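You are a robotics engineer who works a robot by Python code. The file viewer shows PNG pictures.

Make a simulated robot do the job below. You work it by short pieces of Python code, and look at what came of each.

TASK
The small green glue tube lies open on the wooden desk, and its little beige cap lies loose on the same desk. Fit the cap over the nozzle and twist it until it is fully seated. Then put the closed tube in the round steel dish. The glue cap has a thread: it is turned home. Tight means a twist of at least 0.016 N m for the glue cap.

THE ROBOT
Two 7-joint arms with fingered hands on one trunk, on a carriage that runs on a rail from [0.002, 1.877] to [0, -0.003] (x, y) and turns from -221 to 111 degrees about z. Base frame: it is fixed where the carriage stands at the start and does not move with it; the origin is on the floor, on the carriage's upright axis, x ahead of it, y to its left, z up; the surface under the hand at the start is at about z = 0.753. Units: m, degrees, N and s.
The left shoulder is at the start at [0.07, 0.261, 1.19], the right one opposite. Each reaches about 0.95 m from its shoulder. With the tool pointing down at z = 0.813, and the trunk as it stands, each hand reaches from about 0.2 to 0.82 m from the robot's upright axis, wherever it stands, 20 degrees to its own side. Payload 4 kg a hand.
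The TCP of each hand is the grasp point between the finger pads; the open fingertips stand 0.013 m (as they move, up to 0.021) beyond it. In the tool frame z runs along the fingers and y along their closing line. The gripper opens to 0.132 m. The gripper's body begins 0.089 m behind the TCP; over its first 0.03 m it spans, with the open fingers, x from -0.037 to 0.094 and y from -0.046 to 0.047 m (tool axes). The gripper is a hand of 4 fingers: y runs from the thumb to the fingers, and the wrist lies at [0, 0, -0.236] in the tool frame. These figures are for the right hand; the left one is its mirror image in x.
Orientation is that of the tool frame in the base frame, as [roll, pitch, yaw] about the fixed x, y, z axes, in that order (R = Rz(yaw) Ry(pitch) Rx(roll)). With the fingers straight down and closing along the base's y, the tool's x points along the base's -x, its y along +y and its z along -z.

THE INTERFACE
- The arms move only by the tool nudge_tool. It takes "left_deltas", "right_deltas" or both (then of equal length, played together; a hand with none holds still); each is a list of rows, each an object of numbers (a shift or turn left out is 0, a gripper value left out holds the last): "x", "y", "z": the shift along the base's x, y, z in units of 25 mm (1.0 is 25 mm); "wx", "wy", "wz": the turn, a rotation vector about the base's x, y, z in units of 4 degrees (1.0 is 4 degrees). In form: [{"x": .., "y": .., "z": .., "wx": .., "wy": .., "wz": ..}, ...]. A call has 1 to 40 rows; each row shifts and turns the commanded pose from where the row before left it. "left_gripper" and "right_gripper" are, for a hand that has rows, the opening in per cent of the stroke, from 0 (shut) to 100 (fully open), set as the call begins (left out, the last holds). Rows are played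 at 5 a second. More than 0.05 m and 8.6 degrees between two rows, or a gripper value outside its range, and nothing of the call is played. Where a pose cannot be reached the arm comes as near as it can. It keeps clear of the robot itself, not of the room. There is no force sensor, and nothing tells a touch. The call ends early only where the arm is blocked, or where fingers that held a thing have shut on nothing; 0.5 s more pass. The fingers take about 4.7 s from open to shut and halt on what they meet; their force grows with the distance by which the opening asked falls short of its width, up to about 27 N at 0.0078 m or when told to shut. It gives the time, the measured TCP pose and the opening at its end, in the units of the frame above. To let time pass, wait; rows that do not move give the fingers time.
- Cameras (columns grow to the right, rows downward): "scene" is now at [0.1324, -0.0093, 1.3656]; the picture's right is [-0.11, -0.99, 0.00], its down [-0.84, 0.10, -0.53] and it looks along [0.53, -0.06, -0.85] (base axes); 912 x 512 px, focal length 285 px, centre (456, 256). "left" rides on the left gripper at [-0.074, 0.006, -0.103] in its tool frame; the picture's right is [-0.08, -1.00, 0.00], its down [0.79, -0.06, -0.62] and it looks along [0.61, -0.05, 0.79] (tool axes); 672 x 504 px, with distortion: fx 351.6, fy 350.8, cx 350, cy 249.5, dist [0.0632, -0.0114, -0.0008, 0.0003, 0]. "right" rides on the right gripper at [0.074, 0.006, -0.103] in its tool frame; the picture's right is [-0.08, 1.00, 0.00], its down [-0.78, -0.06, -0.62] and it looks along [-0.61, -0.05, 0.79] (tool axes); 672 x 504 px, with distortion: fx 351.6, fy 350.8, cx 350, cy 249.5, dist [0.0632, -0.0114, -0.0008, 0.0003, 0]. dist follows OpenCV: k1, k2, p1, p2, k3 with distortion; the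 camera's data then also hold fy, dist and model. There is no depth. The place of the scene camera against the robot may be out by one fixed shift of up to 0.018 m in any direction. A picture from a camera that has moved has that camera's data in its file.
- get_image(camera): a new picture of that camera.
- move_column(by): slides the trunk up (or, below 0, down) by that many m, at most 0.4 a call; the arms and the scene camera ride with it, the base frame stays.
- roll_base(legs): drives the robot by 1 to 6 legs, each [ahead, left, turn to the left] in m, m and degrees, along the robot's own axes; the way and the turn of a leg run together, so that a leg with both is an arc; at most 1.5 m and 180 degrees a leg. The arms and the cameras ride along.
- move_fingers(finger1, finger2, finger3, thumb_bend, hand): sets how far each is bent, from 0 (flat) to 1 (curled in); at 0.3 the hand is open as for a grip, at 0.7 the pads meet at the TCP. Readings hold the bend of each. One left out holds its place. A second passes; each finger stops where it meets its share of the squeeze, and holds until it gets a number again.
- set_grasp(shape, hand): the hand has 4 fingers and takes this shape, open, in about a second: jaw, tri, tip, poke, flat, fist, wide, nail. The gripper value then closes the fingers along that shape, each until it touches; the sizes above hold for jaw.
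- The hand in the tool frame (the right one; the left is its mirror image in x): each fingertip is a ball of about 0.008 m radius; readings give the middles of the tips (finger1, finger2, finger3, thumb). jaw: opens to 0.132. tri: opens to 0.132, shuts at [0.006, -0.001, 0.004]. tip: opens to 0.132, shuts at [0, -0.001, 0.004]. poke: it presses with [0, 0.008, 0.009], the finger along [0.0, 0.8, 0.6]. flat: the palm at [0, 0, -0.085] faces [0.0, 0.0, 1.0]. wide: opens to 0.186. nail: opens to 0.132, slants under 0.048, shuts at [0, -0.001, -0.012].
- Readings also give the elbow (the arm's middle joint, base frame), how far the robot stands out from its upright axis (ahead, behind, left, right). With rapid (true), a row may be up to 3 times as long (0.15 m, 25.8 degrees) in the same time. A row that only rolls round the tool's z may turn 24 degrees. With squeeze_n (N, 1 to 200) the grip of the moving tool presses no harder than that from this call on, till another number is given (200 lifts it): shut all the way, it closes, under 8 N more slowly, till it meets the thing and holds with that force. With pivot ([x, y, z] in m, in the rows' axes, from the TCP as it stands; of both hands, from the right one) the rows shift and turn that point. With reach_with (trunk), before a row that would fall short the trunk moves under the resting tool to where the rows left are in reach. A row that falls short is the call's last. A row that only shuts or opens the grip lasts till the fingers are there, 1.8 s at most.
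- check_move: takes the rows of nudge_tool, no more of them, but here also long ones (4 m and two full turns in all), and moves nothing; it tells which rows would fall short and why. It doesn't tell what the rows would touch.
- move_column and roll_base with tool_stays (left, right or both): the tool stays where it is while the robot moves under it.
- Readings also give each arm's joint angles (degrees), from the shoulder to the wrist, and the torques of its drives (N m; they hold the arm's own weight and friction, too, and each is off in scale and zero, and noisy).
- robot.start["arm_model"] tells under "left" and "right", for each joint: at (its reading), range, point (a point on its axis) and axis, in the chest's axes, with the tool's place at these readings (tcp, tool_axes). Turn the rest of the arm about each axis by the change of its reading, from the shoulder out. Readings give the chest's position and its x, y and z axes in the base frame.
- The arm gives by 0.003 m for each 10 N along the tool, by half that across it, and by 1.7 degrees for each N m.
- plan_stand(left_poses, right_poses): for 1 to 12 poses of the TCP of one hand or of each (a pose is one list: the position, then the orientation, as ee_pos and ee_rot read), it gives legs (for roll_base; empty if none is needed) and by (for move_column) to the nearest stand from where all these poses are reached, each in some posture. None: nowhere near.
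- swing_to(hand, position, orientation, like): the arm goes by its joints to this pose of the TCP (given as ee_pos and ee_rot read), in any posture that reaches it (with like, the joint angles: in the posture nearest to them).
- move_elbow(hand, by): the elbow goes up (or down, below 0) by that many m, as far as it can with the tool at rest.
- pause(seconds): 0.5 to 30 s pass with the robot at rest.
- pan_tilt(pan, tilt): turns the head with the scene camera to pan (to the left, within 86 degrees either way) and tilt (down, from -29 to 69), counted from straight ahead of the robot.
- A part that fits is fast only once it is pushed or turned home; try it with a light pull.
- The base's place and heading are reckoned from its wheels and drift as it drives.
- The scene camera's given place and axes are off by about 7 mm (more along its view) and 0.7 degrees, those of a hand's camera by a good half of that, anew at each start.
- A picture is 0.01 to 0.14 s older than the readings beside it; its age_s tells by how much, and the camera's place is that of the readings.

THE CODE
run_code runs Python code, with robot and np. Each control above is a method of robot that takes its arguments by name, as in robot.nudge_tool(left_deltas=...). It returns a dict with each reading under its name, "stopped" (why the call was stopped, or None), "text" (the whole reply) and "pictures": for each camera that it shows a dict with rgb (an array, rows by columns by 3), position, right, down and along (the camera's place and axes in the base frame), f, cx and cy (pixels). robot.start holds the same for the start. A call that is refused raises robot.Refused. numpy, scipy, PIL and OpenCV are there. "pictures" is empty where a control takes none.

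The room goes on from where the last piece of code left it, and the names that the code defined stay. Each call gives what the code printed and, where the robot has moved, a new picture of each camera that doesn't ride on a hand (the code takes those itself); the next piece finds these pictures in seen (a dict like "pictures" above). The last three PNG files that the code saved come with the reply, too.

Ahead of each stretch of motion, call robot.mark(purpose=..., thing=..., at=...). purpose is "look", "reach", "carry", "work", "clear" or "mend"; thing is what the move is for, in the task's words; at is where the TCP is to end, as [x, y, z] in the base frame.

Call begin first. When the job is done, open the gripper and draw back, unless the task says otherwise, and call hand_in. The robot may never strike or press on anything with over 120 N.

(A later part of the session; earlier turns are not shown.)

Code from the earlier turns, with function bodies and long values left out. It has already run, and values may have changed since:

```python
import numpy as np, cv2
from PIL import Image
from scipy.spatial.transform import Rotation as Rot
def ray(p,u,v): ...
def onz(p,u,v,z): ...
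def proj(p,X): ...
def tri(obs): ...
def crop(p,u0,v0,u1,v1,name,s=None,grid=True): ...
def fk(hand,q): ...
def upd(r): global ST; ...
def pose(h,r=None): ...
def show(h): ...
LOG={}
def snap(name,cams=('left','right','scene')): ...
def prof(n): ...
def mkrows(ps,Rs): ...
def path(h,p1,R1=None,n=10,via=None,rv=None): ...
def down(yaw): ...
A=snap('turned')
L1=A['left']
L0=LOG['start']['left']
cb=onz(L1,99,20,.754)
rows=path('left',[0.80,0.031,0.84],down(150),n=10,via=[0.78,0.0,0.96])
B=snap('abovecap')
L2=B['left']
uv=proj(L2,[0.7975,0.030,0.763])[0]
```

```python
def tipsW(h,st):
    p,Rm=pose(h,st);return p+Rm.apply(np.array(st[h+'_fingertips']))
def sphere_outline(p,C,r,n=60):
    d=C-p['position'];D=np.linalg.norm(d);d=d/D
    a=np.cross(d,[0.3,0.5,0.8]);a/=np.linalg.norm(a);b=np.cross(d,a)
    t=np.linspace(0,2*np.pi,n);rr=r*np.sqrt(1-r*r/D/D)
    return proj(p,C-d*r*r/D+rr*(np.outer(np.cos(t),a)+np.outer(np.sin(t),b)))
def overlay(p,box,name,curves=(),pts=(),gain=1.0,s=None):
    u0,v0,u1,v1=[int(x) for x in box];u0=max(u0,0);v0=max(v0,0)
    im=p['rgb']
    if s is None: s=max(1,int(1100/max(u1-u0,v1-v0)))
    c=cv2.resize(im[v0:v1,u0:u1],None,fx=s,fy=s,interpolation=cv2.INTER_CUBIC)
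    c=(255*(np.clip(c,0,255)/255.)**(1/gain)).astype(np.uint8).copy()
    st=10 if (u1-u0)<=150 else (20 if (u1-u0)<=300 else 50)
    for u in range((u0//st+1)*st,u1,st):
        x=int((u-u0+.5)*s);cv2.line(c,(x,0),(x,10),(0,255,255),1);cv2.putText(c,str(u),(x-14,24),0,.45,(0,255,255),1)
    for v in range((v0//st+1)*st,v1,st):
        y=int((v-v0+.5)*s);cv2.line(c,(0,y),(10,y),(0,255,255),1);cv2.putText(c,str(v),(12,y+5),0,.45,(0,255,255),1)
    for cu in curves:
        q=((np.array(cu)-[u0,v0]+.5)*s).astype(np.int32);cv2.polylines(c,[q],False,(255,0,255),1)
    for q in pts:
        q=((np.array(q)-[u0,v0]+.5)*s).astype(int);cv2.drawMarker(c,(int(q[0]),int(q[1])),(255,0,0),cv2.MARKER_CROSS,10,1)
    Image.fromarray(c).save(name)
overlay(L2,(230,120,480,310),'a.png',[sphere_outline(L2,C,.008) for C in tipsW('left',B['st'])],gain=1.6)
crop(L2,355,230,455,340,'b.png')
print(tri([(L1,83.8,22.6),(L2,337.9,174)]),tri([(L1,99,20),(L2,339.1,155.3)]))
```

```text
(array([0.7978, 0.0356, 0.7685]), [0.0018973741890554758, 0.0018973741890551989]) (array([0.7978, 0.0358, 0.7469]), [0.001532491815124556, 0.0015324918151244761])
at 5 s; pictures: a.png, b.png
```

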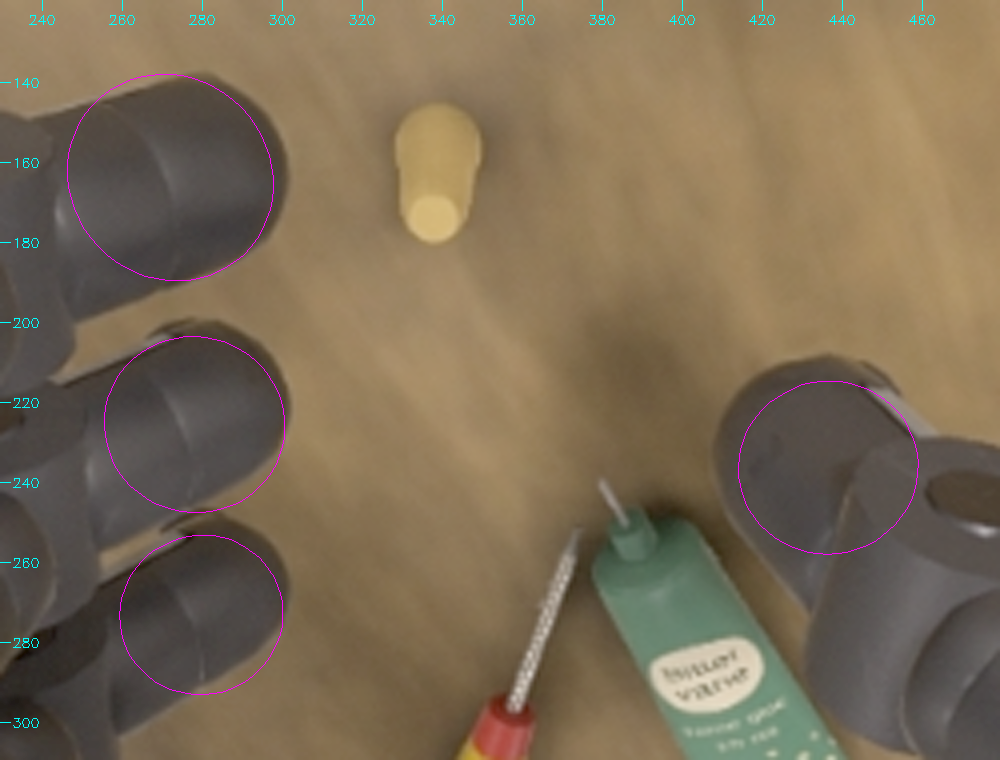

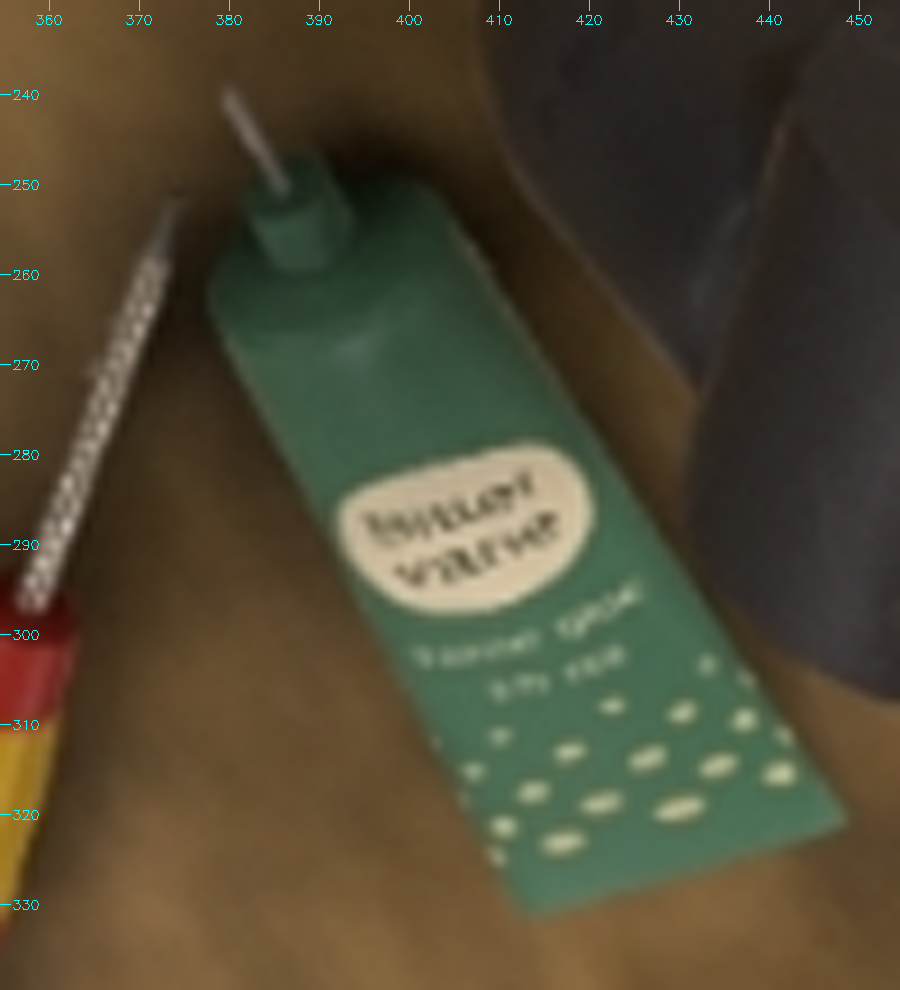

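```python
from scipy.optimize import least_squares
def rectify(p,x0,x1,y0,y1,res,z=0.753):
    xs=np.arange(x0,x1,res);ys=np.arange(y0,y1,res)
    X,Y=np.meshgrid(xs,ys,indexing='ij');W=np.stack([X.ravel(),Y.ravel(),np.full(X.size,z)],1)
    uv=proj(p,W).astype(np.float32)
    d=W-p['position'];ok=(d@p['along'])/np.linalg.norm(d,axis=1)>0.55
    uv[~ok]=-10
    im=cv2.remap(p['rgb'],uv[:,0].reshape(X.shape),uv[:,1].reshape(X.shape),cv2.INTER_CUBIC)
    return im,xs,ys
def woodmask(im):
    h=cv2.cvtColor(im,cv2.COLOR_RGB2HSV)
    return (h[...,0]>8)&(h[...,0]<24)&(h[...,1]>75)&(h[...,1]<190)&(h[...,2]>55)
def match(pa,pb,box=(0.3,1.0,-0.5,0.13),res=0.001,hw=18,sr=12,step=20,thr=0.8):
    a,xs,ys=rectify(pa,*box,res);b,_,_=rectify(pb,*box,res)
    ma,mb=woodmask(a),woodmask(b)
    def pre(im):
        g=np.log(im.astype(np.float32).mean(2)+5);return cv2.GaussianBlur(g,(0,0),1.0)-cv2.GaussianBlur(g,(0,0),5)
    ga,gb=pre(a),pre(b);out=[];m=hw+sr
    for i in range(m,len(xs)-m,step):
        for j in range(m,len(ys)-m,step):
            if ma[i-hw-6:i+hw+7,j-hw-6:j+hw+7].mean()<.99 or mb[i-hw-8:i+hw+9,j-hw-8:j+hw+9].mean()<.99: continue
            c=cv2.matchTemplate(gb[i-m:i+m+1,j-m:j+m+1],ga[i-hw:i+hw+1,j-hw:j+hw+1],cv2.TM_CCOEFF_NORMED)
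            k,l=np.unravel_index(c.argmax(),c.shape)
            if c[k,l]<thr or min(k,l)==0 or max(k,l)>=2*sr: continue
            dk=.5*(c[k-1,l]-c[k+1,l])/(c[k-1,l]-2*c[k,l]+c[k+1,l]);dl=.5*(c[k,l-1]-c[k,l+1])/(c[k,l-1]-2*c[k,l]+c[k,l+1])
            out.append(np.r_[proj(pa,[xs[i],ys[j],.753])[0],proj(pb,[xs[i]+(k+dk-sr)*res,ys[j]+(l+dl-sr)*res,.753])[0]])
    return np.array(out)
def corr(p,c):
    q=dict(p);M=np.stack([p['right'],p['down'],p['along']],1)
    q['position']=p['position']+M@np.array(c[:3]);M2=M@Rot.from_rotvec(c[3:6]).as_matrix()
    q['right'],q['down'],q['along']=M2.T;return q
def rays(p,uv):
    K=np.array([[p['f'],0,p['cx']],[0,p.get('fy',p['f']),p['cy']],[0,0,1]])
    n=cv2.undistortPoints(np.ascontiguousarray(uv,dtype=float).reshape(-1,1,2),K,np.array(p.get('dist',np.zeros(5)))).reshape(-1,2)
    d=np.outer(n[:,0],p['right'])+np.outer(n[:,1],p['down'])+p['along'];return d/np.linalg.norm(d,axis=1)[:,None]
def onzs(p,uv,z):
    d=rays(p,uv);return p['position']+d*((z-p['position'][2])/d[:,2])[:,None]
def bundle(views,M,extra=None,zprior=0.002,odo=()):
    nv=len(views)
    def cams(x):
        out=[]
        for i,v in enumerate(views): out.append(corr(corr(v,x[7+6*i:13+6*i]),x[:6]))
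        return out
    def res(x):
        cs=cams(x);z=.753+x[6];r=[x[:3]/.003,x[3:6]/np.radians(.4),[x[6]/zprior]]
        for i in range(nv):
            k=4 if i in odo else 1
            r+= [x[7+6*i:10+6*i]/(.0004*k),x[10+6*i:13+6*i]/np.radians(.08)]
        for (i,j),m in M.items():
            if len(m): 
                e=(proj(cs[j],onzs(cs[i],m[:,:2],z))-m[:,2:]).ravel()/0.6
                r.append(np.sign(e)*np.sqrt(2*(np.sqrt(1+e*e)-1)))
        if extra: r.append(extra(x,cs))
        return np.concatenate(r)
    s=least_squares(res,np.zeros(7+6*nv),x_scale=0.001)
    sd=np.sqrt(np.diag(np.linalg.inv(s.jac.T@s.jac)))
    return s.x,sd,cams(s.x),np.sqrt(np.mean(s.fun**2))
VL=[L0,L1,L2]
ML={(i,j):match(VL[i],VL[j]) for i,j in [(0,1),(0,2),(1,2)]}
print({k:len(v) for k,v in ML.items()})
x,sd,cs,rms=bundle(VL,ML,odo=(0,))
print(x[:3],np.degrees(x[3:6]),x[6],sd[:7],rms)
print(x[7:].reshape(-1,6))
print(tri([(cs[1],83.8,22.6),(cs[2],337.9,174)]),tri([(cs[1],99,20),(cs[2],339.1,155.3)]))
```

```text
{(0, 1): 52, (0, 2): 15, (1, 2): 15}
[-0.0029  0.0004 -0.0035] [ 0.2081  0.0191 -0.5197] -0.0014110542755449527 [0.0024 0.0021 0.0021 0.0015 0.0024 0.0026 0.0017] 0.2894421252735591
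[[-0.0014  0.0016 -0.     -0.0003 -0.0002  0.0008]
 [-0.0003  0.0001  0.     -0.0004 -0.0009 -0.001 ]
 [ 0.0004 -0.0002 -0.0001  0.0009  0.0012 -0.0002]]
(array([0.8016, 0.0374, 0.774 ]), [0.0003728489556601399, 0.0003728489556602224]) (array([0.8018, 0.0375, 0.7528]), [2.7495294646141755e-05, 2.7495294646155216e-05])
at 5 s; pictures: none, as the robot has not moved
```

```python
from scipy.ndimage import map_coordinates,gaussian_filter1d
def edge_pts(p,c,r0,angs,w=8,ch=0,sign=1):
    g=p['rgb'][...,ch].astype(float);out=[]
    for a in np.radians(angs):
        rs=np.arange(r0-w,r0+w,.1);v=map_coordinates(g,[c[1]+rs*np.sin(a),c[0]+rs*np.cos(a)],order=1)
        d=sign*gaussian_filter1d(v,7,order=1,mode='nearest');k=d.argmax()
        out.append([c[0]+rs[k]*np.cos(a),c[1]+rs[k]*np.sin(a)])
    return np.array(out)
def nomtips(h,st):
    t=np.array(st[h+'_fingertips']);sg=-1 if h=='left' else 1
    t[:,0]=[sg*.023,0,-sg*.023,0];t[:3,1]=t[:3,1].mean();t[:3,2]=t[:3,2].mean();return t
def camtool(h):
    sg=-1 if h=='left' else 1
    Ms=[];ps=[]
    for k,v in LOG.items():
        if h in v:
            p,Rm=pose(h,v['st']);c=v[h]
            Ms.append(Rm.inv().as_matrix()@np.stack([c['right'],c['down'],c['along']],1));ps.append(Rm.inv().apply(c['position']-p))
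    return np.array(ps),np.array(Ms)
print(camtool('left'),camtool('right'))
T2=nomtips('left',B['st']);p2,R2=pose('left',B['st']);C2=p2+R2.apply(T2)
E2=[]
for k,(an,rr) in enumerate([(range(-80,50,8),.0085)]*3+[(range(160,265,8),.010)]):
    c=proj(L2,C2[k])[0];r0=rr/np.linalg.norm(C2[k]-L2['position'])*360
    E2.append(edge_pts(L2,c,r0,list(an)))
overlay(L2,(230,120,480,310),'a.png',pts=np.vstack(E2),gain=1.6)
overlay(L1,(80,100,220,300),'b.png',[sphere_outline(L1,C,.0085) for C in tipsW('left',A['st'])],gain=1.6)
overlay(L1,(500,190,620,300),'c.png',[sphere_outline(L1,C,.010) for C in tipsW('left',A['st'])],gain=1.6)
```

```text
(array([[-0.0744,  0.0048, -0.1023],
       [-0.0739,  0.003 , -0.1027],
       [-0.0736,  0.0077, -0.1016]]), array([[[-0.0764,  0.7857,  0.6139],
        [-0.9971, -0.0601, -0.0471],
        [-0.0001, -0.6157,  0.788 ]],

       [[-0.0792,  0.7839,  0.6159],
        [-0.9968, -0.0623, -0.049 ],
        [ 0.    , -0.6178,  0.7863]],

       [[-0.0777,  0.786 ,  0.6134],
        [-0.997 , -0.0606, -0.0488],
        [-0.0013, -0.6152,  0.7883]]])) (array([[ 0.0742,  0.0057, -0.1024],
       [ 0.0743,  0.0045, -0.104 ],
       [ 0.0739,  0.0074, -0.1025]]), array([[[-0.0766, -0.7852, -0.6144],
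        [ 0.9971, -0.0607, -0.0467],
        [-0.0006, -0.6162,  0.7876]],

       [[-0.0785, -0.7835, -0.6165],
        [ 0.9969, -0.0629, -0.047 ],
        [-0.002 , -0.6183,  0.7859]],

       [[-0.0802, -0.7834, -0.6164],
        [ 0.9968, -0.064 , -0.0484],
        [-0.0016, -0.6183,  0.7859]]]))
at 5 s; pictures: a.png, b.png, c.png
```

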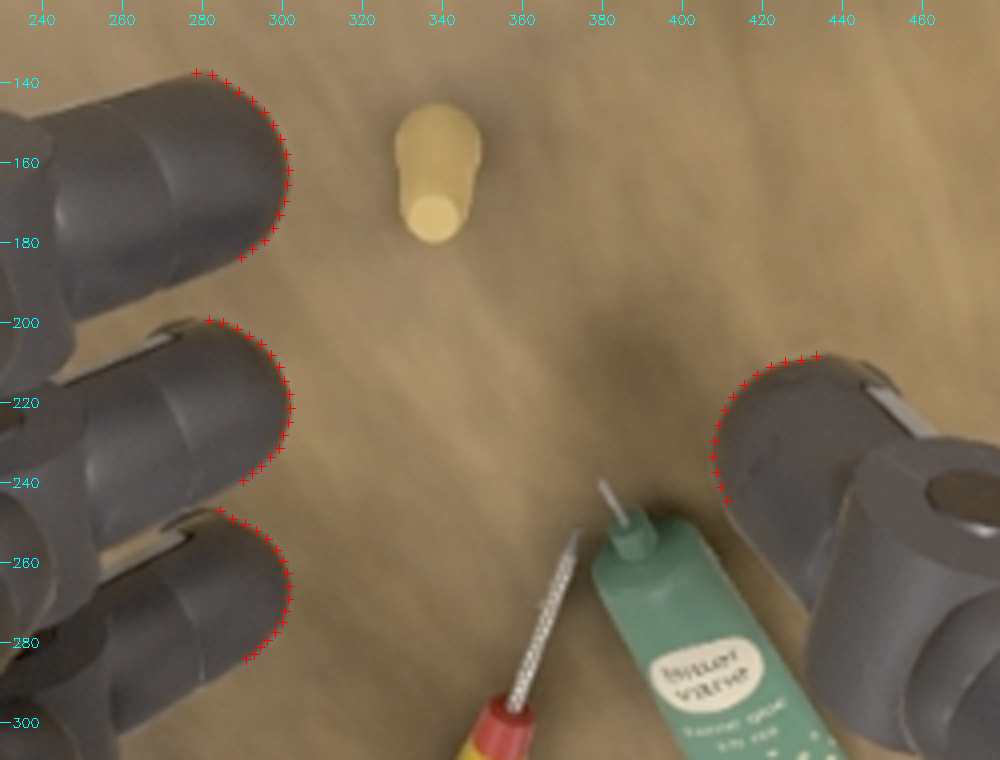

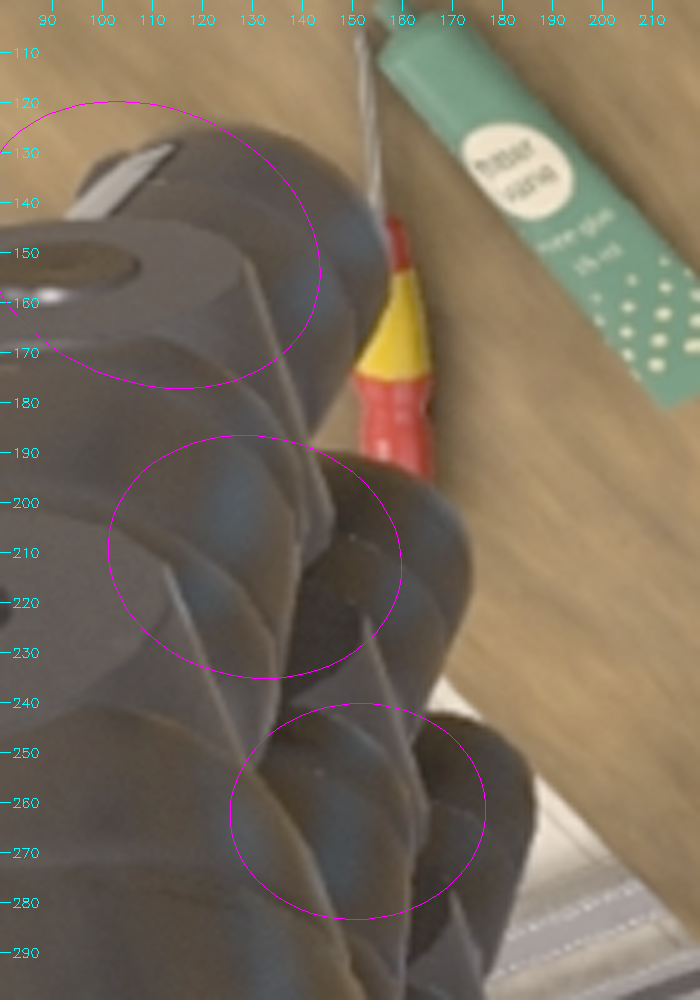

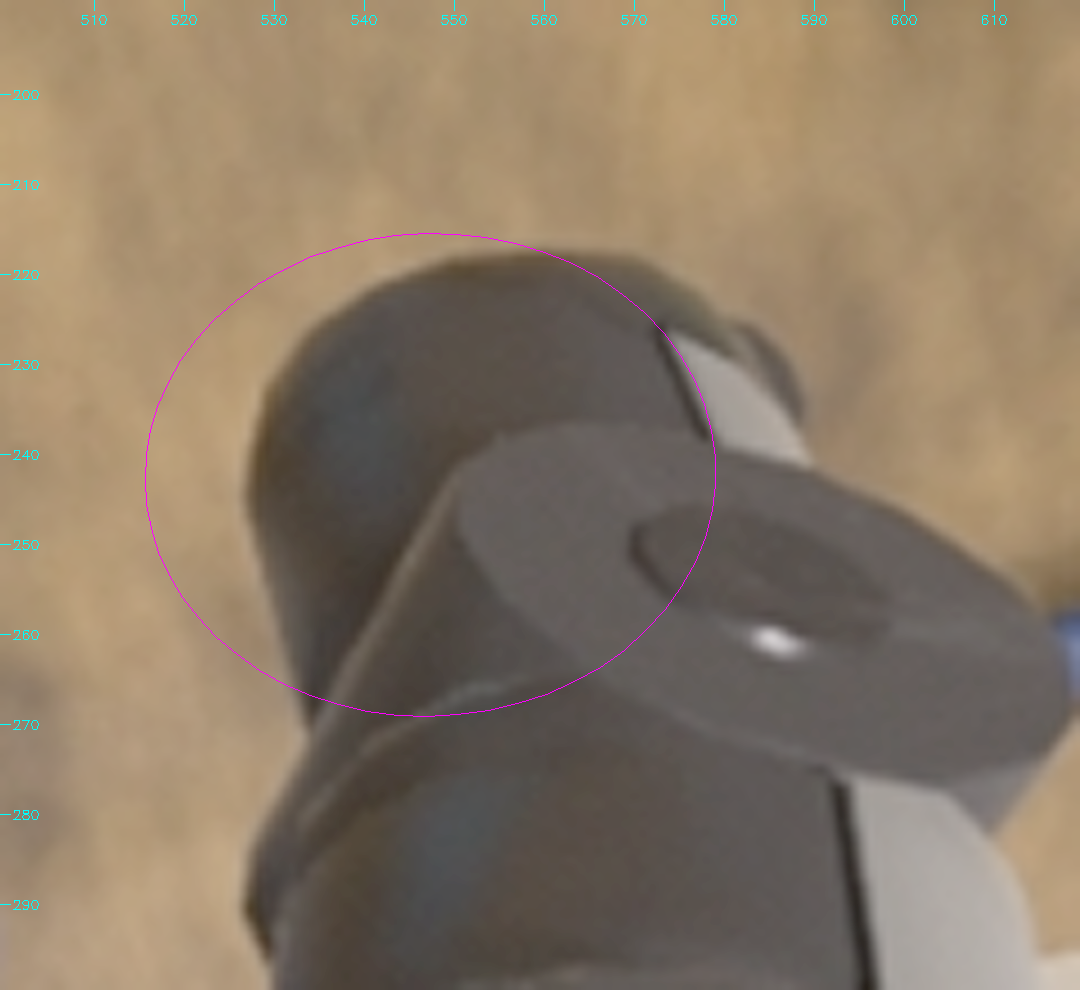

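```python
def mount(h):
    sg=-1 if h=='left' else 1;a=np.arcsin(0.0783);t=np.radians(38.0)
    rad=np.array([sg*np.cos(a),np.sin(a),0]);al=-rad*np.sin(t)+np.array([0,0,np.cos(t)]);dn=-rad*np.cos(t)-np.array([0,0,np.sin(t)])
    return rad*0.0743+[0,0,-0.1027],np.stack([np.cross(dn,al),dn,al],1)
def campose(h,c):
    pm,Mm=mount(h);Rm=Rot.from_matrix(np.stack([c['right'],c['down'],c['along']],1)@Mm.T)
    return c['position']-Rm.apply(pm),Rm
def toolcam(h,c):
    pm,Mm=mount(h);q=dict(c);q['position']=pm;q['right'],q['down'],q['along']=Mm.T;return q
for k,v in LOG.items():
    for h in ['left','right']:
        p,Rm=campose(h,v[h]);print(k,h,p,Rm.as_euler('xyz',degrees=True),v['st'][h+'_ee_pos'],v['st'][h+'_ee_rot'])
print(campose('left',L2)[0]-campose('left',L1)[0])
TL1=toolcam('left',L1);TL2=toolcam('left',L2)
T1=nomtips('left',A['st'])
E1=[]
for k,(an,rr) in enumerate([(range(-80,15,8),.0085)]*3+[(range(175,265,8),.010)]):
    c=proj(TL1,T1[k])[0];r0=rr/np.linalg.norm(T1[k]-TL1['position'])*450
    E1.append(edge_pts(TL1,c,r0,list(an),w=9))
overlay(TL1,(80,100,220,300),'b.png',[sphere_outline(TL1,C,.0085) for C in T1],pts=np.vstack(E1),gain=1.6)
overlay(TL1,(500,190,620,300),'c.png',[sphere_outline(TL1,C,.010) for C in T1],pts=np.vstack(E1),gain=1.6)
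overlay(TL2,(230,120,480,310),'a.png',[sphere_outline(TL2,C,r) for C,r in zip(T2,[.0085]*3+[.01])],gain=1.6)
```

```text
start left [0.6534 0.222  0.9947] [-179.994    -0.0008 -179.9116] [0.6531, 0.2228, 0.9951] [-180.0, 0.0, -179.8]
start right [ 0.5206 -0.3661  0.973 ] [ 179.9681    0.0418 -179.9019] [0.5206, -0.3662, 0.9732] [180.0, 0.0, 180.0]
turned left [ 0.677  -0.1358  0.9957] [179.8121  -0.156  150.0552] [0.6789, -0.1335, 0.9955] [179.8, 0.0, 150.0]
turned right [ 0.2672 -0.5788  0.9738] [179.9023   0.2005 150.087 ] [0.2677, -0.5777, 0.9722] [180.0, 0.0, 150.1]
abovecap left [0.7964 0.0309 0.824 ] [-179.9289   -0.0674  149.968 ] [0.7959, 0.0291, 0.8251] [180.0, -0.1, 150.0]
abovecap right [ 0.2675 -0.5767  0.9738] [-179.9749    0.0975  149.9909] [0.2662, -0.5778, 0.9738] [-179.9, -0.1, 150.1]
[ 0.1194  0.1667 -0.1717]
at 5 s; pictures: b.png, c.png, a.png
```

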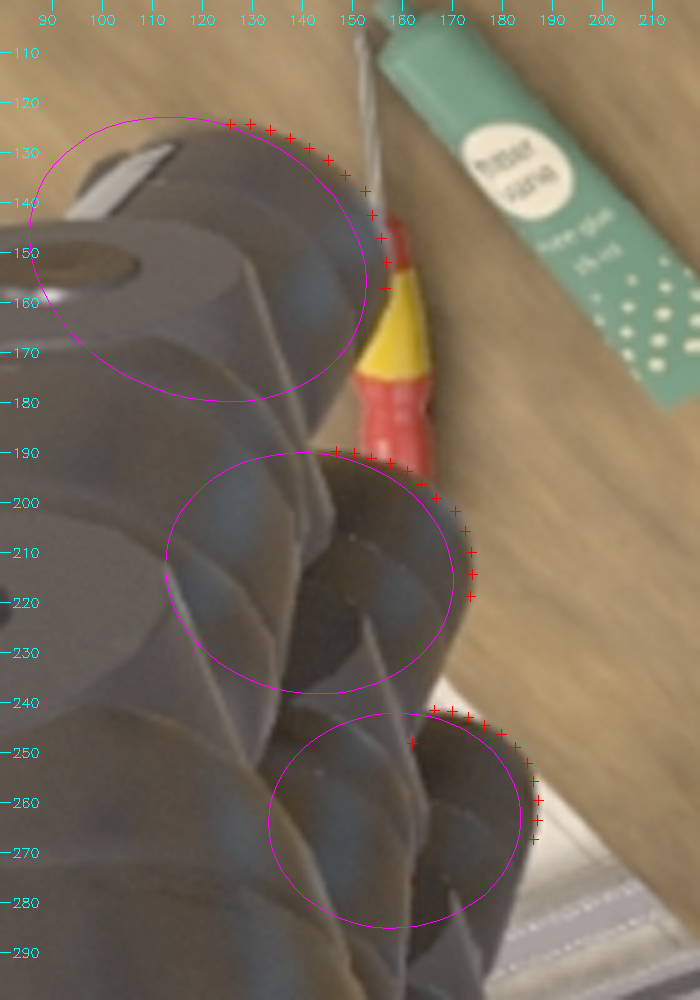

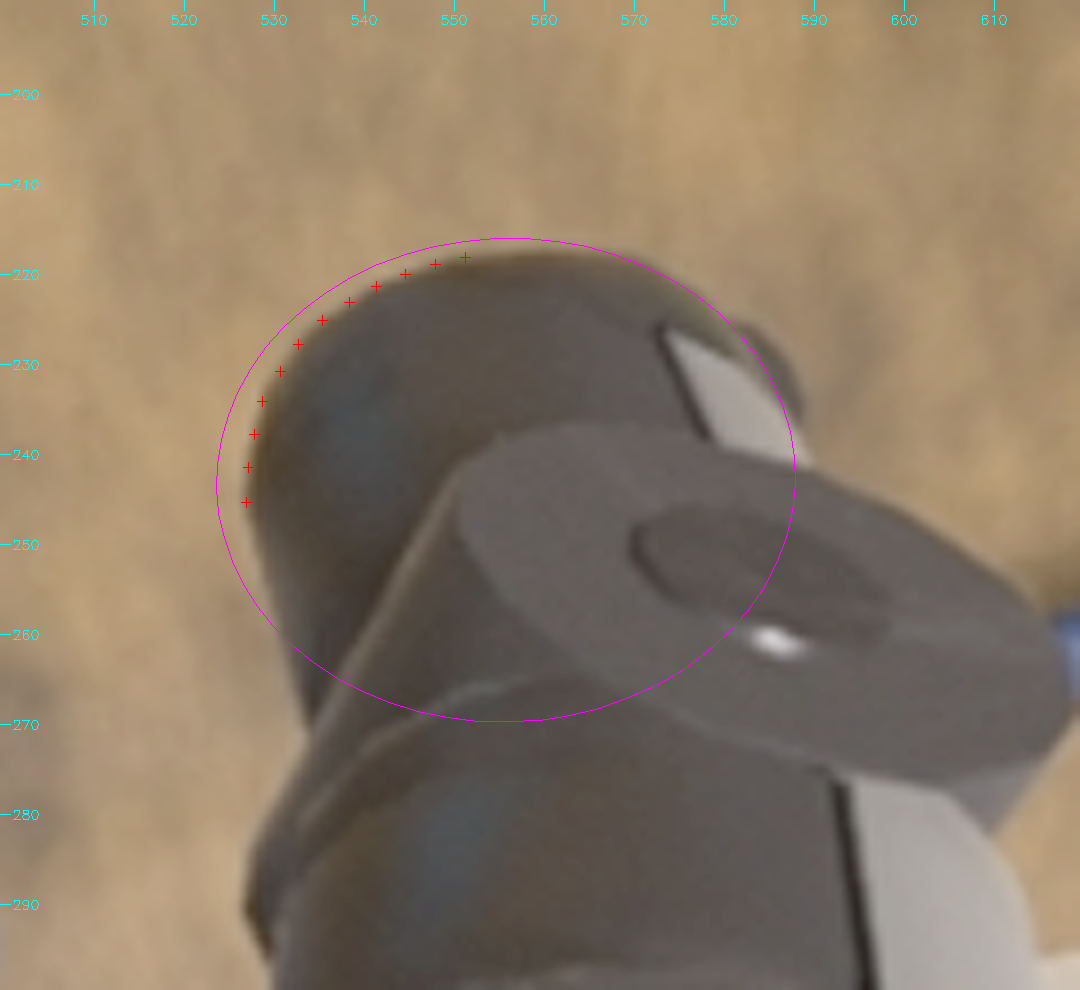

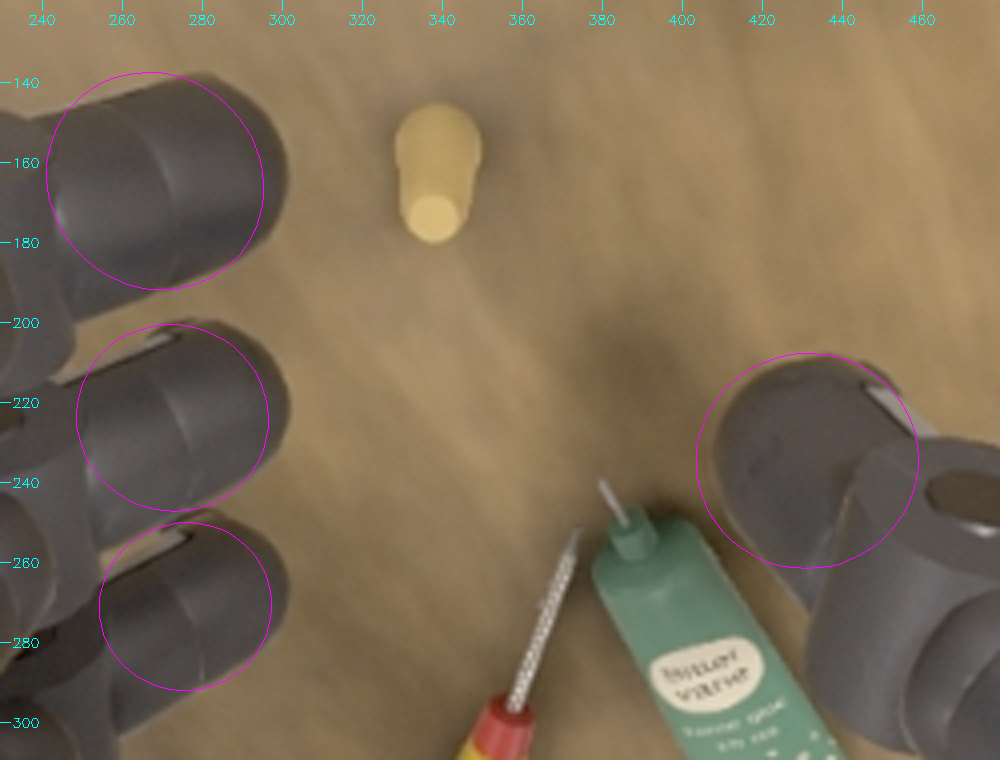

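```python
E1[2]=E1[2][1:];E2[2]=E2[2][2:]
FOBS={'left':[(T1,E1),(T2,E2)],'right':[]}
def bundle(h,views,M,pts=(),zprior=0.001,odo=()):
    nv=len(views);TC=toolcam(h,views[0]);nf=len(FOBS[h])
    def cams(x): return [corr(corr(v,x[9+6*i:15+6*i]),x[:6]) for i,v in enumerate(views)]
    def res(x):
        cs=cams(x);z=.753+x[6];r=[x[:3]/.003,x[3:6]/np.radians(.4),[x[6]/zprior],x[7:9]/.0005]
        for i in range(nv):
            k=2.5 if i in odo else 1
            r+= [x[9+6*i:12+6*i]/(.001*k),x[12+6*i:15+6*i]/np.radians(.12)]
        for (i,j),m in M.items():
            if len(m): 
                e=(proj(cs[j],onzs(cs[i],m[:,:2],z))-m[:,2:]).ravel()/0.4
                r.append(np.sign(e)*np.sqrt(2*(np.sqrt(1+e*e)-1)))
        for ob in pts:
            X,_=tri([(cs[i],u,v) for i,u,v in ob])
            for i,u,v in ob: r.append((proj(cs[i],X)[0]-[u,v])/.4)
        tc=corr(TC,x[:6])
        for f,(T,E) in enumerate(FOBS[h]):
            dd=x[9+6*nv+4*f:13+6*nv+4*f];r.append(dd/.0003)
            for k in range(4):
                if len(E[k])==0: continue
                C=T[k]+(np.r_[0,dd[:2]] if k<3 else np.r_[0,dd[2:]])
                d=rays(tc,E[k]);r.append((np.linalg.norm(np.cross(d,C-tc['position']),axis=1)-((.0085+x[7]) if k<3 else (.010+x[8])))/.0003)
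        return np.concatenate(r)
    s=least_squares(res,np.zeros(9+6*nv+4*nf),x_scale=0.001)
    sd=np.sqrt(np.diag(np.linalg.inv(s.jac.T@s.jac)));x=s.x
    print('shift',x[:3]*1e3,'rot',np.degrees(x[3:6]),'dz',x[6]*1e3,'dr',x[7:9]*1e3,'sd',sd[:7]*1e3,'rms',np.sqrt(np.mean(s.fun**2)))
    return x,cams(x)
ptsL=[[(1,83.8,22.6),(2,337.9,174)],[(0,543,98.3),(1,212.5,182),(2,413,331.8)],[(0,574,100.5),(1,233.6,171.2),(2,449.2,321)],[(1,147.3,88.5),(2,379.7,239.5)]]
x,cs=bundle('left',VL,ML,ptsL,odo=(0,))
CAL={'left':x[:6].copy()}
for ob in ptsL: print(tri([(cs[i],u,v) for i,u,v in ob]))
cb=onz(cs[2],339.1,155.3,.753+x[6]);print('cap base',cb)
print('necktop',tri([(cs[1],157,100),(cs[2],386.5,250.8)]),'sd tip',tri([(cs[1],151.3,105),(cs[2],374.3,251.8)]),'sd shaft',tri([(cs[0],553.5,20),(cs[2],358,297)]))
def tcam(h,c): return corr(toolcam(h,c),CAL[h])
def w2t(h,cw,X):
    tc=tcam(h,cw);d=np.array(X)-cw['position']
    return tc['position']+sum(np.multiply.outer(d@cw[k],tc[k]) for k in ['right','down','along'])
ct=tri([(cs[i],u,v) for i,u,v in ptsL[0]])[0]
print('tool',w2t('left',cs[2],cb),w2t('left',cs[2],ct))
D=(cb-cs[2]['position'])@cs[2]['along'];print('base dia',21.3*D/351.6/1.005,'top dia',12.4*(D-.0165)/351.6,'upper',17.3*(D-.014)/351.6)
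```

```text
shift [-1.5168  1.1247 -1.8464] rot [ 0.1348 -0.0207 -0.3475] dz -0.5148201535884258 dr [-0.6379 -0.6206] sd [0.3472 0.2516 0.3524 1.5334 1.7998 1.4526 0.8385] rms 0.3966959101626319
(array([0.7997, 0.036 , 0.7747]), [0.00011262183167096372, 0.00011262183167108694])
(array([0.6479, 0.0479, 0.7535]), [0.0004136206335572752, 0.00031446743875943354, 0.00013562162210863508])
(array([0.6483, 0.0196, 0.7534]), [0.0001642009868785708, 0.00021153530315198545, 7.687326008495828e-05])
(array([0.746 , 0.0357, 0.7615]), [7.726108425435625e-05, 7.726108425438436e-05])
cap base [0.7994 0.0362 0.7525]
necktop (array([0.7354, 0.0356, 0.7604]), [9.649791405583206e-05, 9.64979140559944e-05]) sd tip (array([0.7345, 0.0444, 0.757 ]), [0.0011473741730630704, 0.0011473741730631066]) sd shaft (array([0.706 , 0.0683, 0.7595]), [0.0003432946773030944, 0.00034329467730314517])
tool [0.0007 0.0076 0.0716] [0.0004 0.0075 0.0494]
base dia 0.011157615808461249 top dia 0.005946079732743339 upper 0.008418749373546565
at 5 s; pictures: none, as the robot has not moved
```

```python
CMD={'left':[None,down(150)],'right':[None,down(150)]}
def rel(d,n=4,rv=(0,0,0),via=None):
    d=np.array(d,float);s=prof(n)
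    ps=[d*a for a in s] if via is None else [2*a*(1-a)*np.array(via)+a*a*d for a in s]
    return mkrows(ps,[Rot.from_rotvec(np.array(rv,float)*a) for a in s])
d=down(150).apply([0.0006,0.0077,0.0541]);print(d)
robot.mark(purpose='reach',thing='beige cap',at=[0.7995,0.036,0.770])
r=upd(robot.nudge_tool(left_deltas=rel(d,8,via=[d[0],d[1],-0.02]),left_gripper=19))
show('left')
C_=snap('atcap');L3=C_['left'];tc=tcam('left',L3)
def circ(c,ax,r,n=50):
    ax=np.array(ax,float);ax/=np.linalg.norm(ax);a=np.cross(ax,[.31,.52,.79]);a/=np.linalg.norm(a);b=np.cross(ax,a);t=np.linspace(0,2*np.pi,n)
    return np.array(c)+r*(np.outer(np.cos(t),a)+np.outer(np.sin(t),b))
def capcurves(cam,base,up):
    base=np.array(base);up=np.array(up,float)
    return [proj(cam,circ(base,up,.0056)),proj(cam,circ(base+up*.0222,up,.003))]
overlay(tc,(290,160,420,290),'a.png',capcurves(tc,[0,0,.0175],[0,0,-1]),gain=1.3)
Image.fromarray(L3['rgb']).save('l.png')
```

```text
[ 0.0033  0.007  -0.0541]
left t 6.8 stopped None [0.8013, 0.0352, 0.7703] [-179.9, 0.1, 150.1] open 0.025 
 q [76.9, 40.3, -100.0, 43.0, -83.2, 70.2, -87.5] tau [21.88, 0.92, 6.95, -0.23, 0.78, 0.1, 0.01] elbow [0.5549, 0.2321, 1.1159] 
 tips [[-0.0229, 0.0206, 0.005], [0.0, 0.0195, 0.0052], [0.0229, 0.0199, 0.0042], [0.0001, -0.0224, 0.0039]] [0.62, 0.62, 0.62, 0.62]
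at 7 s; pictures: scene, a.png, l.png
```

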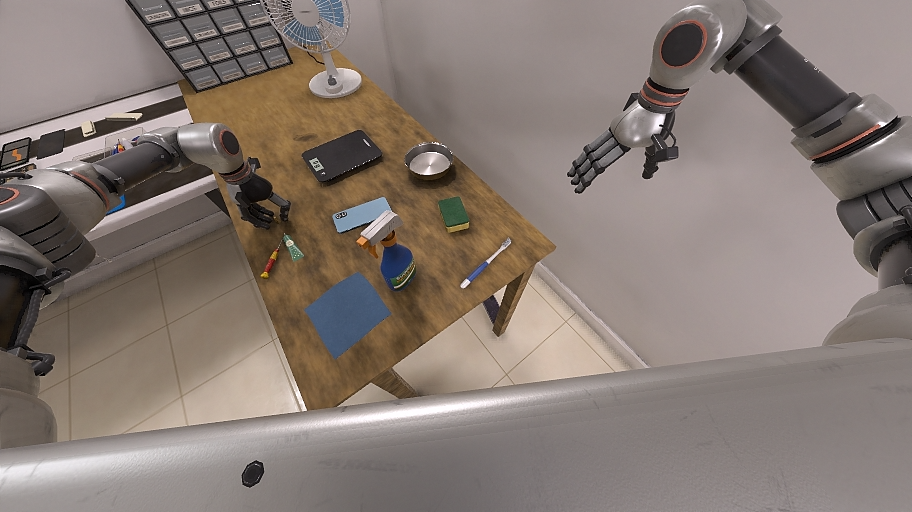

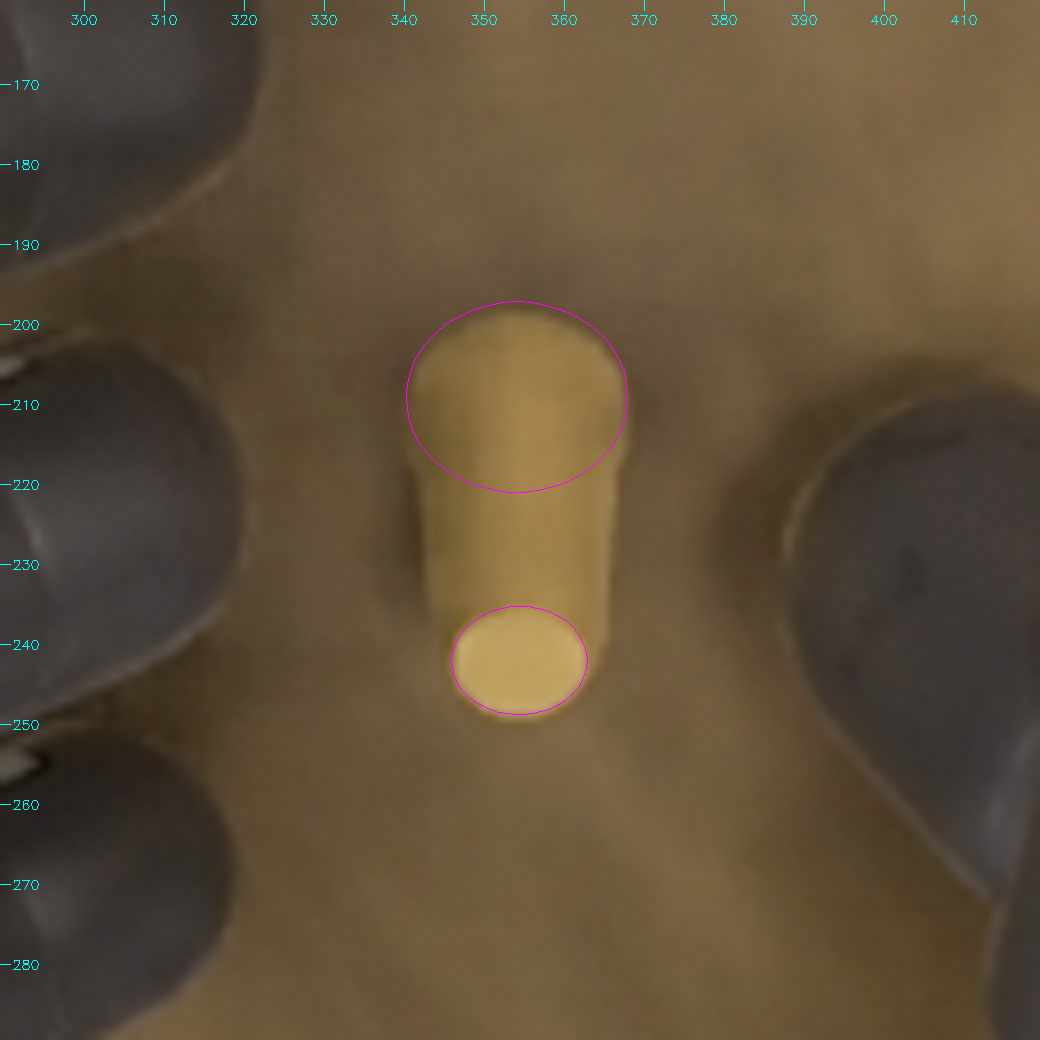

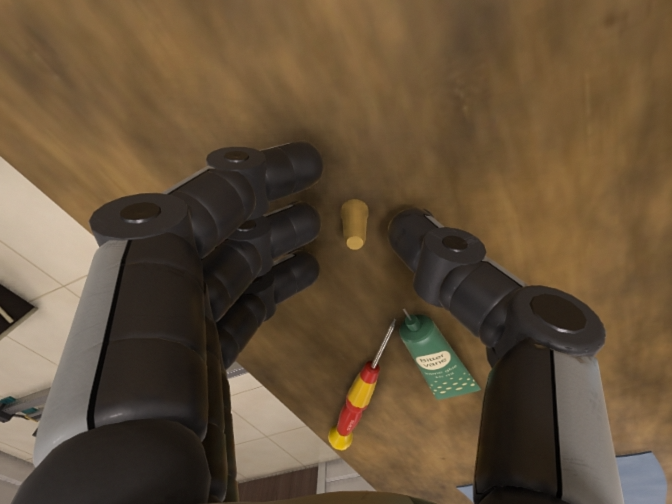

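```python
crop(L3,375,300,490,410,'b.png')
robot.mark(purpose='reach',thing='beige cap',at=[0.7995,0.036,0.770])
r=upd(robot.nudge_tool(left_deltas=[{}],left_gripper=0,squeeze_n=6))
show('left')
D_=snap('pinched');L4=D_['left'];tc=tcam('left',L4);show('left')
overlay(tc,(290,140,430,300),'a.png',capcurves(tc,[0,0,.0175],[0,0,-1]),gain=1.3)
```

```text
left t 8.5 stopped None [0.8014, 0.0353, 0.7707] [-179.9, 0.1, 150.1] open 0.0043 
 q [77.0, 40.4, -100.0, 43.1, -83.2, 70.2, -87.5] tau [20.64, 0.1, 6.54, -0.47, 0.81, 0.04, 0.06] elbow [0.5549, 0.2321, 1.1159] 
 tips [[-0.0224, 0.0042, 0.0034], [0.0004, 0.0108, 0.0056], [0.0232, 0.0053, 0.0036], [-0.0003, -0.0109, 0.003]] [0.72, 0.68, 0.72, 0.68]
left t 8.5 stopped None [0.8014, 0.0353, 0.7707] [-179.9, 0.1, 150.1] open 0.0043 
 q [77.0, 40.4, -100.0, 43.1, -83.2, 70.2, -87.5] tau [20.64, 0.1, 6.54, -0.47, 0.81, 0.04, 0.06] elbow [0.5549, 0.2321, 1.1159] 
 tips [[-0.0224, 0.0042, 0.0034], [0.0004, 0.0108, 0.0056], [0.0232, 0.0053, 0.0036], [-0.0003, -0.0109, 0.003]] [0.72, 0.68, 0.72, 0.68]
at 9 s; pictures: scene, b.png, a.png
```

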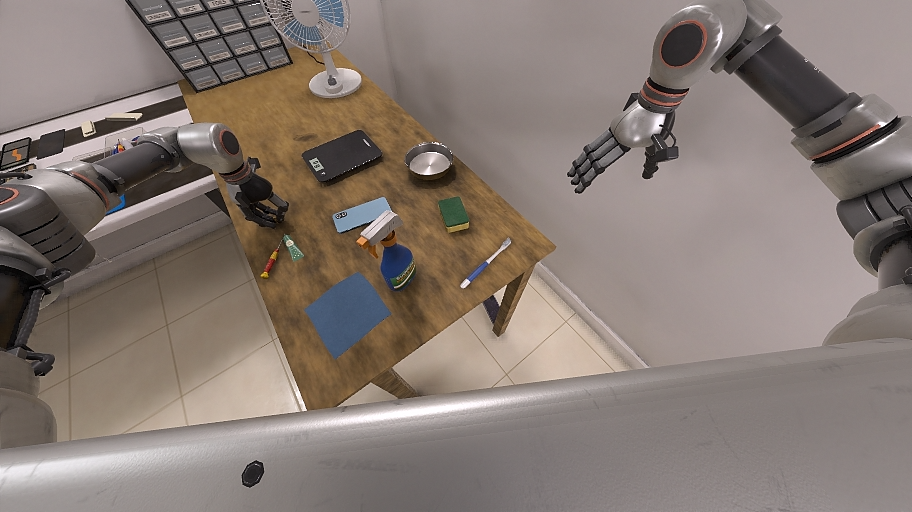

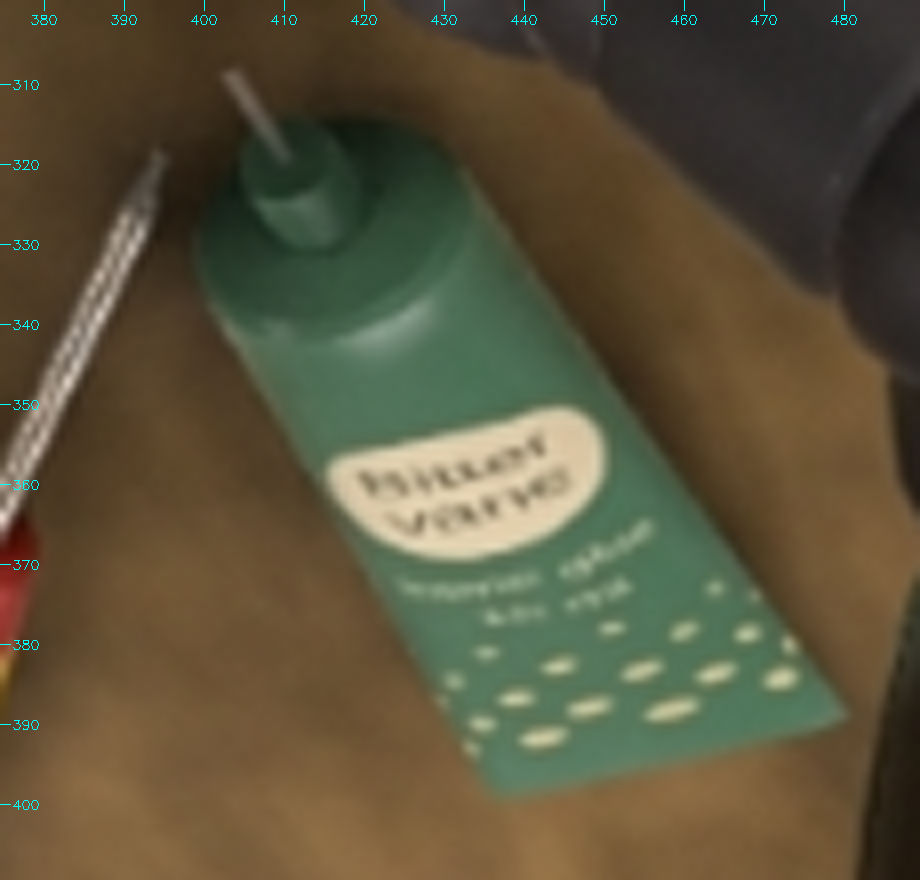

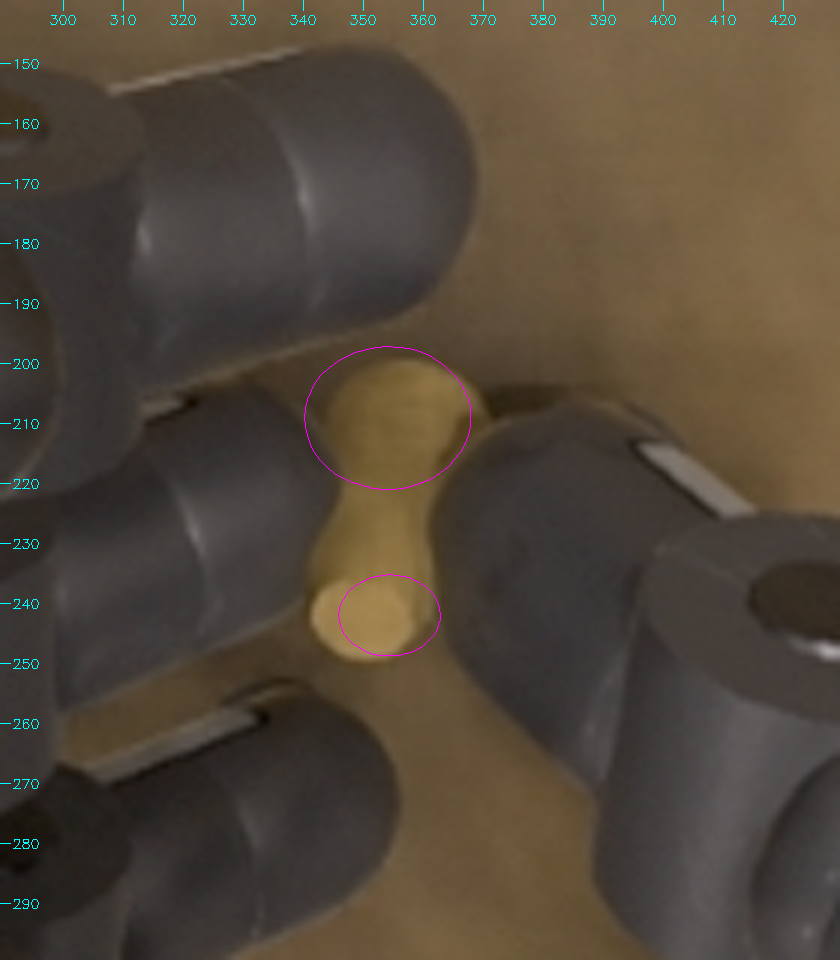

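```python
robot.mark(purpose='reach',thing='beige cap',at=[0.7995,0.036,0.770])
r=upd(robot.move_fingers(finger1=0.62,hand='left'))
show('left')
D2=snap('pinched2');L5=D2['left'];tc=tcam('left',L5)
overlay(tc,(290,140,430,300),'a.png',capcurves(tc,[0,0,.0175],[0,0,-1]),gain=1.3)
```

```text
left t 9.5 stopped None [0.8009, 0.0355, 0.7725] [-179.9, 0.1, 150.1] open 0.0147 
 q [77.0, 40.4, -100.0, 43.1, -83.2, 70.2, -87.5] tau [21.14, 0.84, 6.79, -0.26, 0.81, 0.19, -0.03] elbow [0.5549, 0.2321, 1.1159] 
 tips [[-0.0228, 0.0079, 0.0029], [0.0001, 0.0102, 0.0058], [0.0232, 0.0053, 0.0036], [-0.0003, -0.0109, 0.003]] [0.71, 0.68, 0.72, 0.68]
at 10 s; pictures: scene, a.png
```

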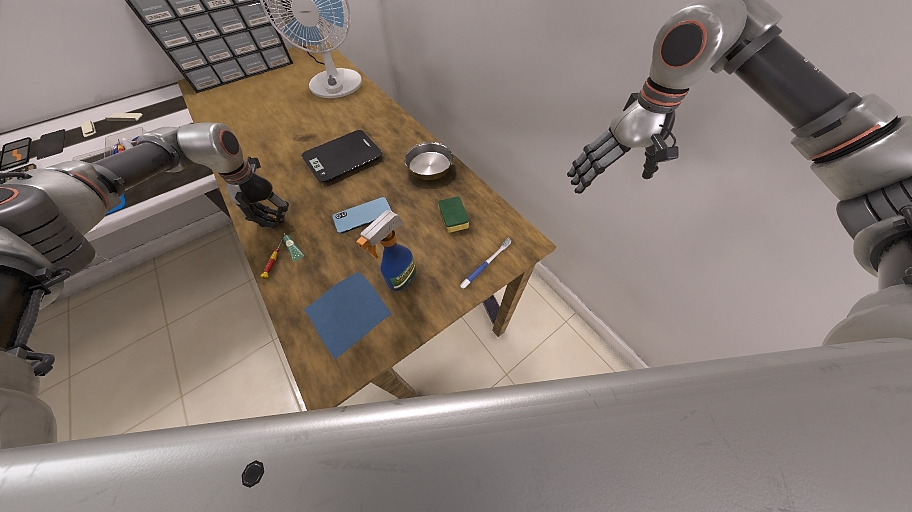

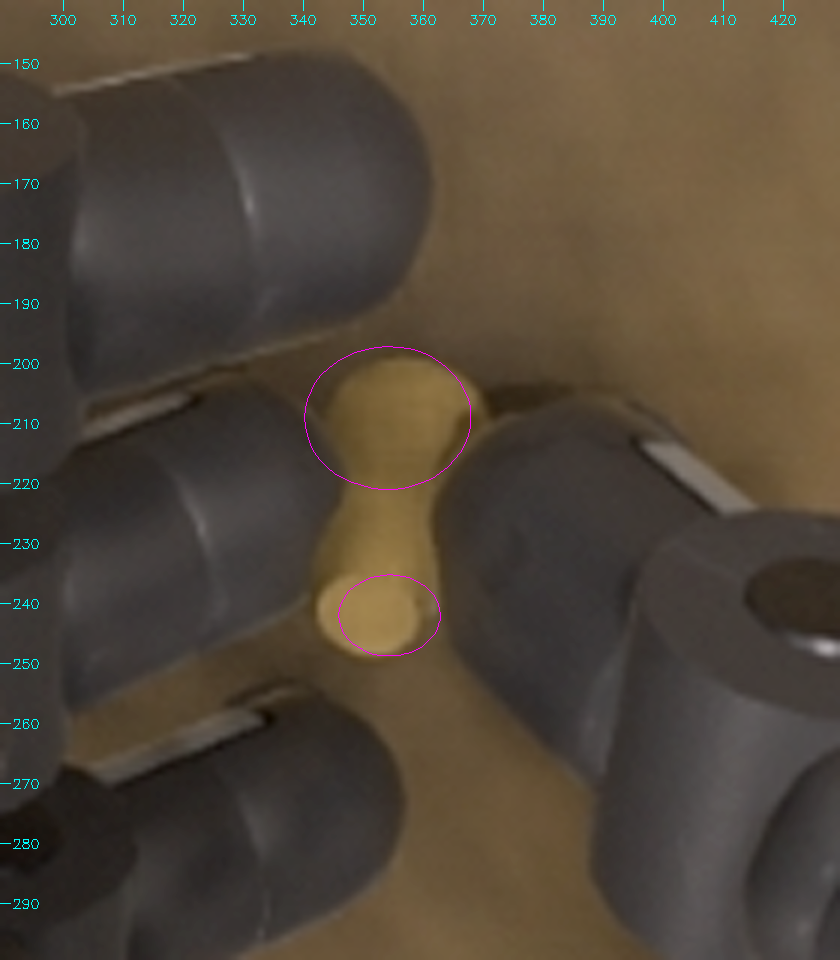

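```python
D2=snap('pinched2');L5=D2['left'];tc=tcam('left',L5);show('left')
overlay(tc,(290,140,430,300),'a.png',capcurves(tc,[0,0,.0175],[0,0,-1]),gain=1.3)
```

```text
left t 9.5 stopped None [0.8009, 0.0355, 0.7725] [-179.9, 0.1, 150.1] open 0.0147 
 q [77.0, 40.4, -100.0, 43.1, -83.2, 70.2, -87.5] tau [21.14, 0.84, 6.79, -0.26, 0.81, 0.19, -0.03] elbow [0.5549, 0.2321, 1.1159] 
 tips [[-0.0228, 0.0079, 0.0029], [0.0001, 0.0102, 0.0058], [0.0232, 0.0053, 0.0036], [-0.0003, -0.0109, 0.003]] [0.71, 0.68, 0.72, 0.68]
at 10 s; pictures: a.png
```

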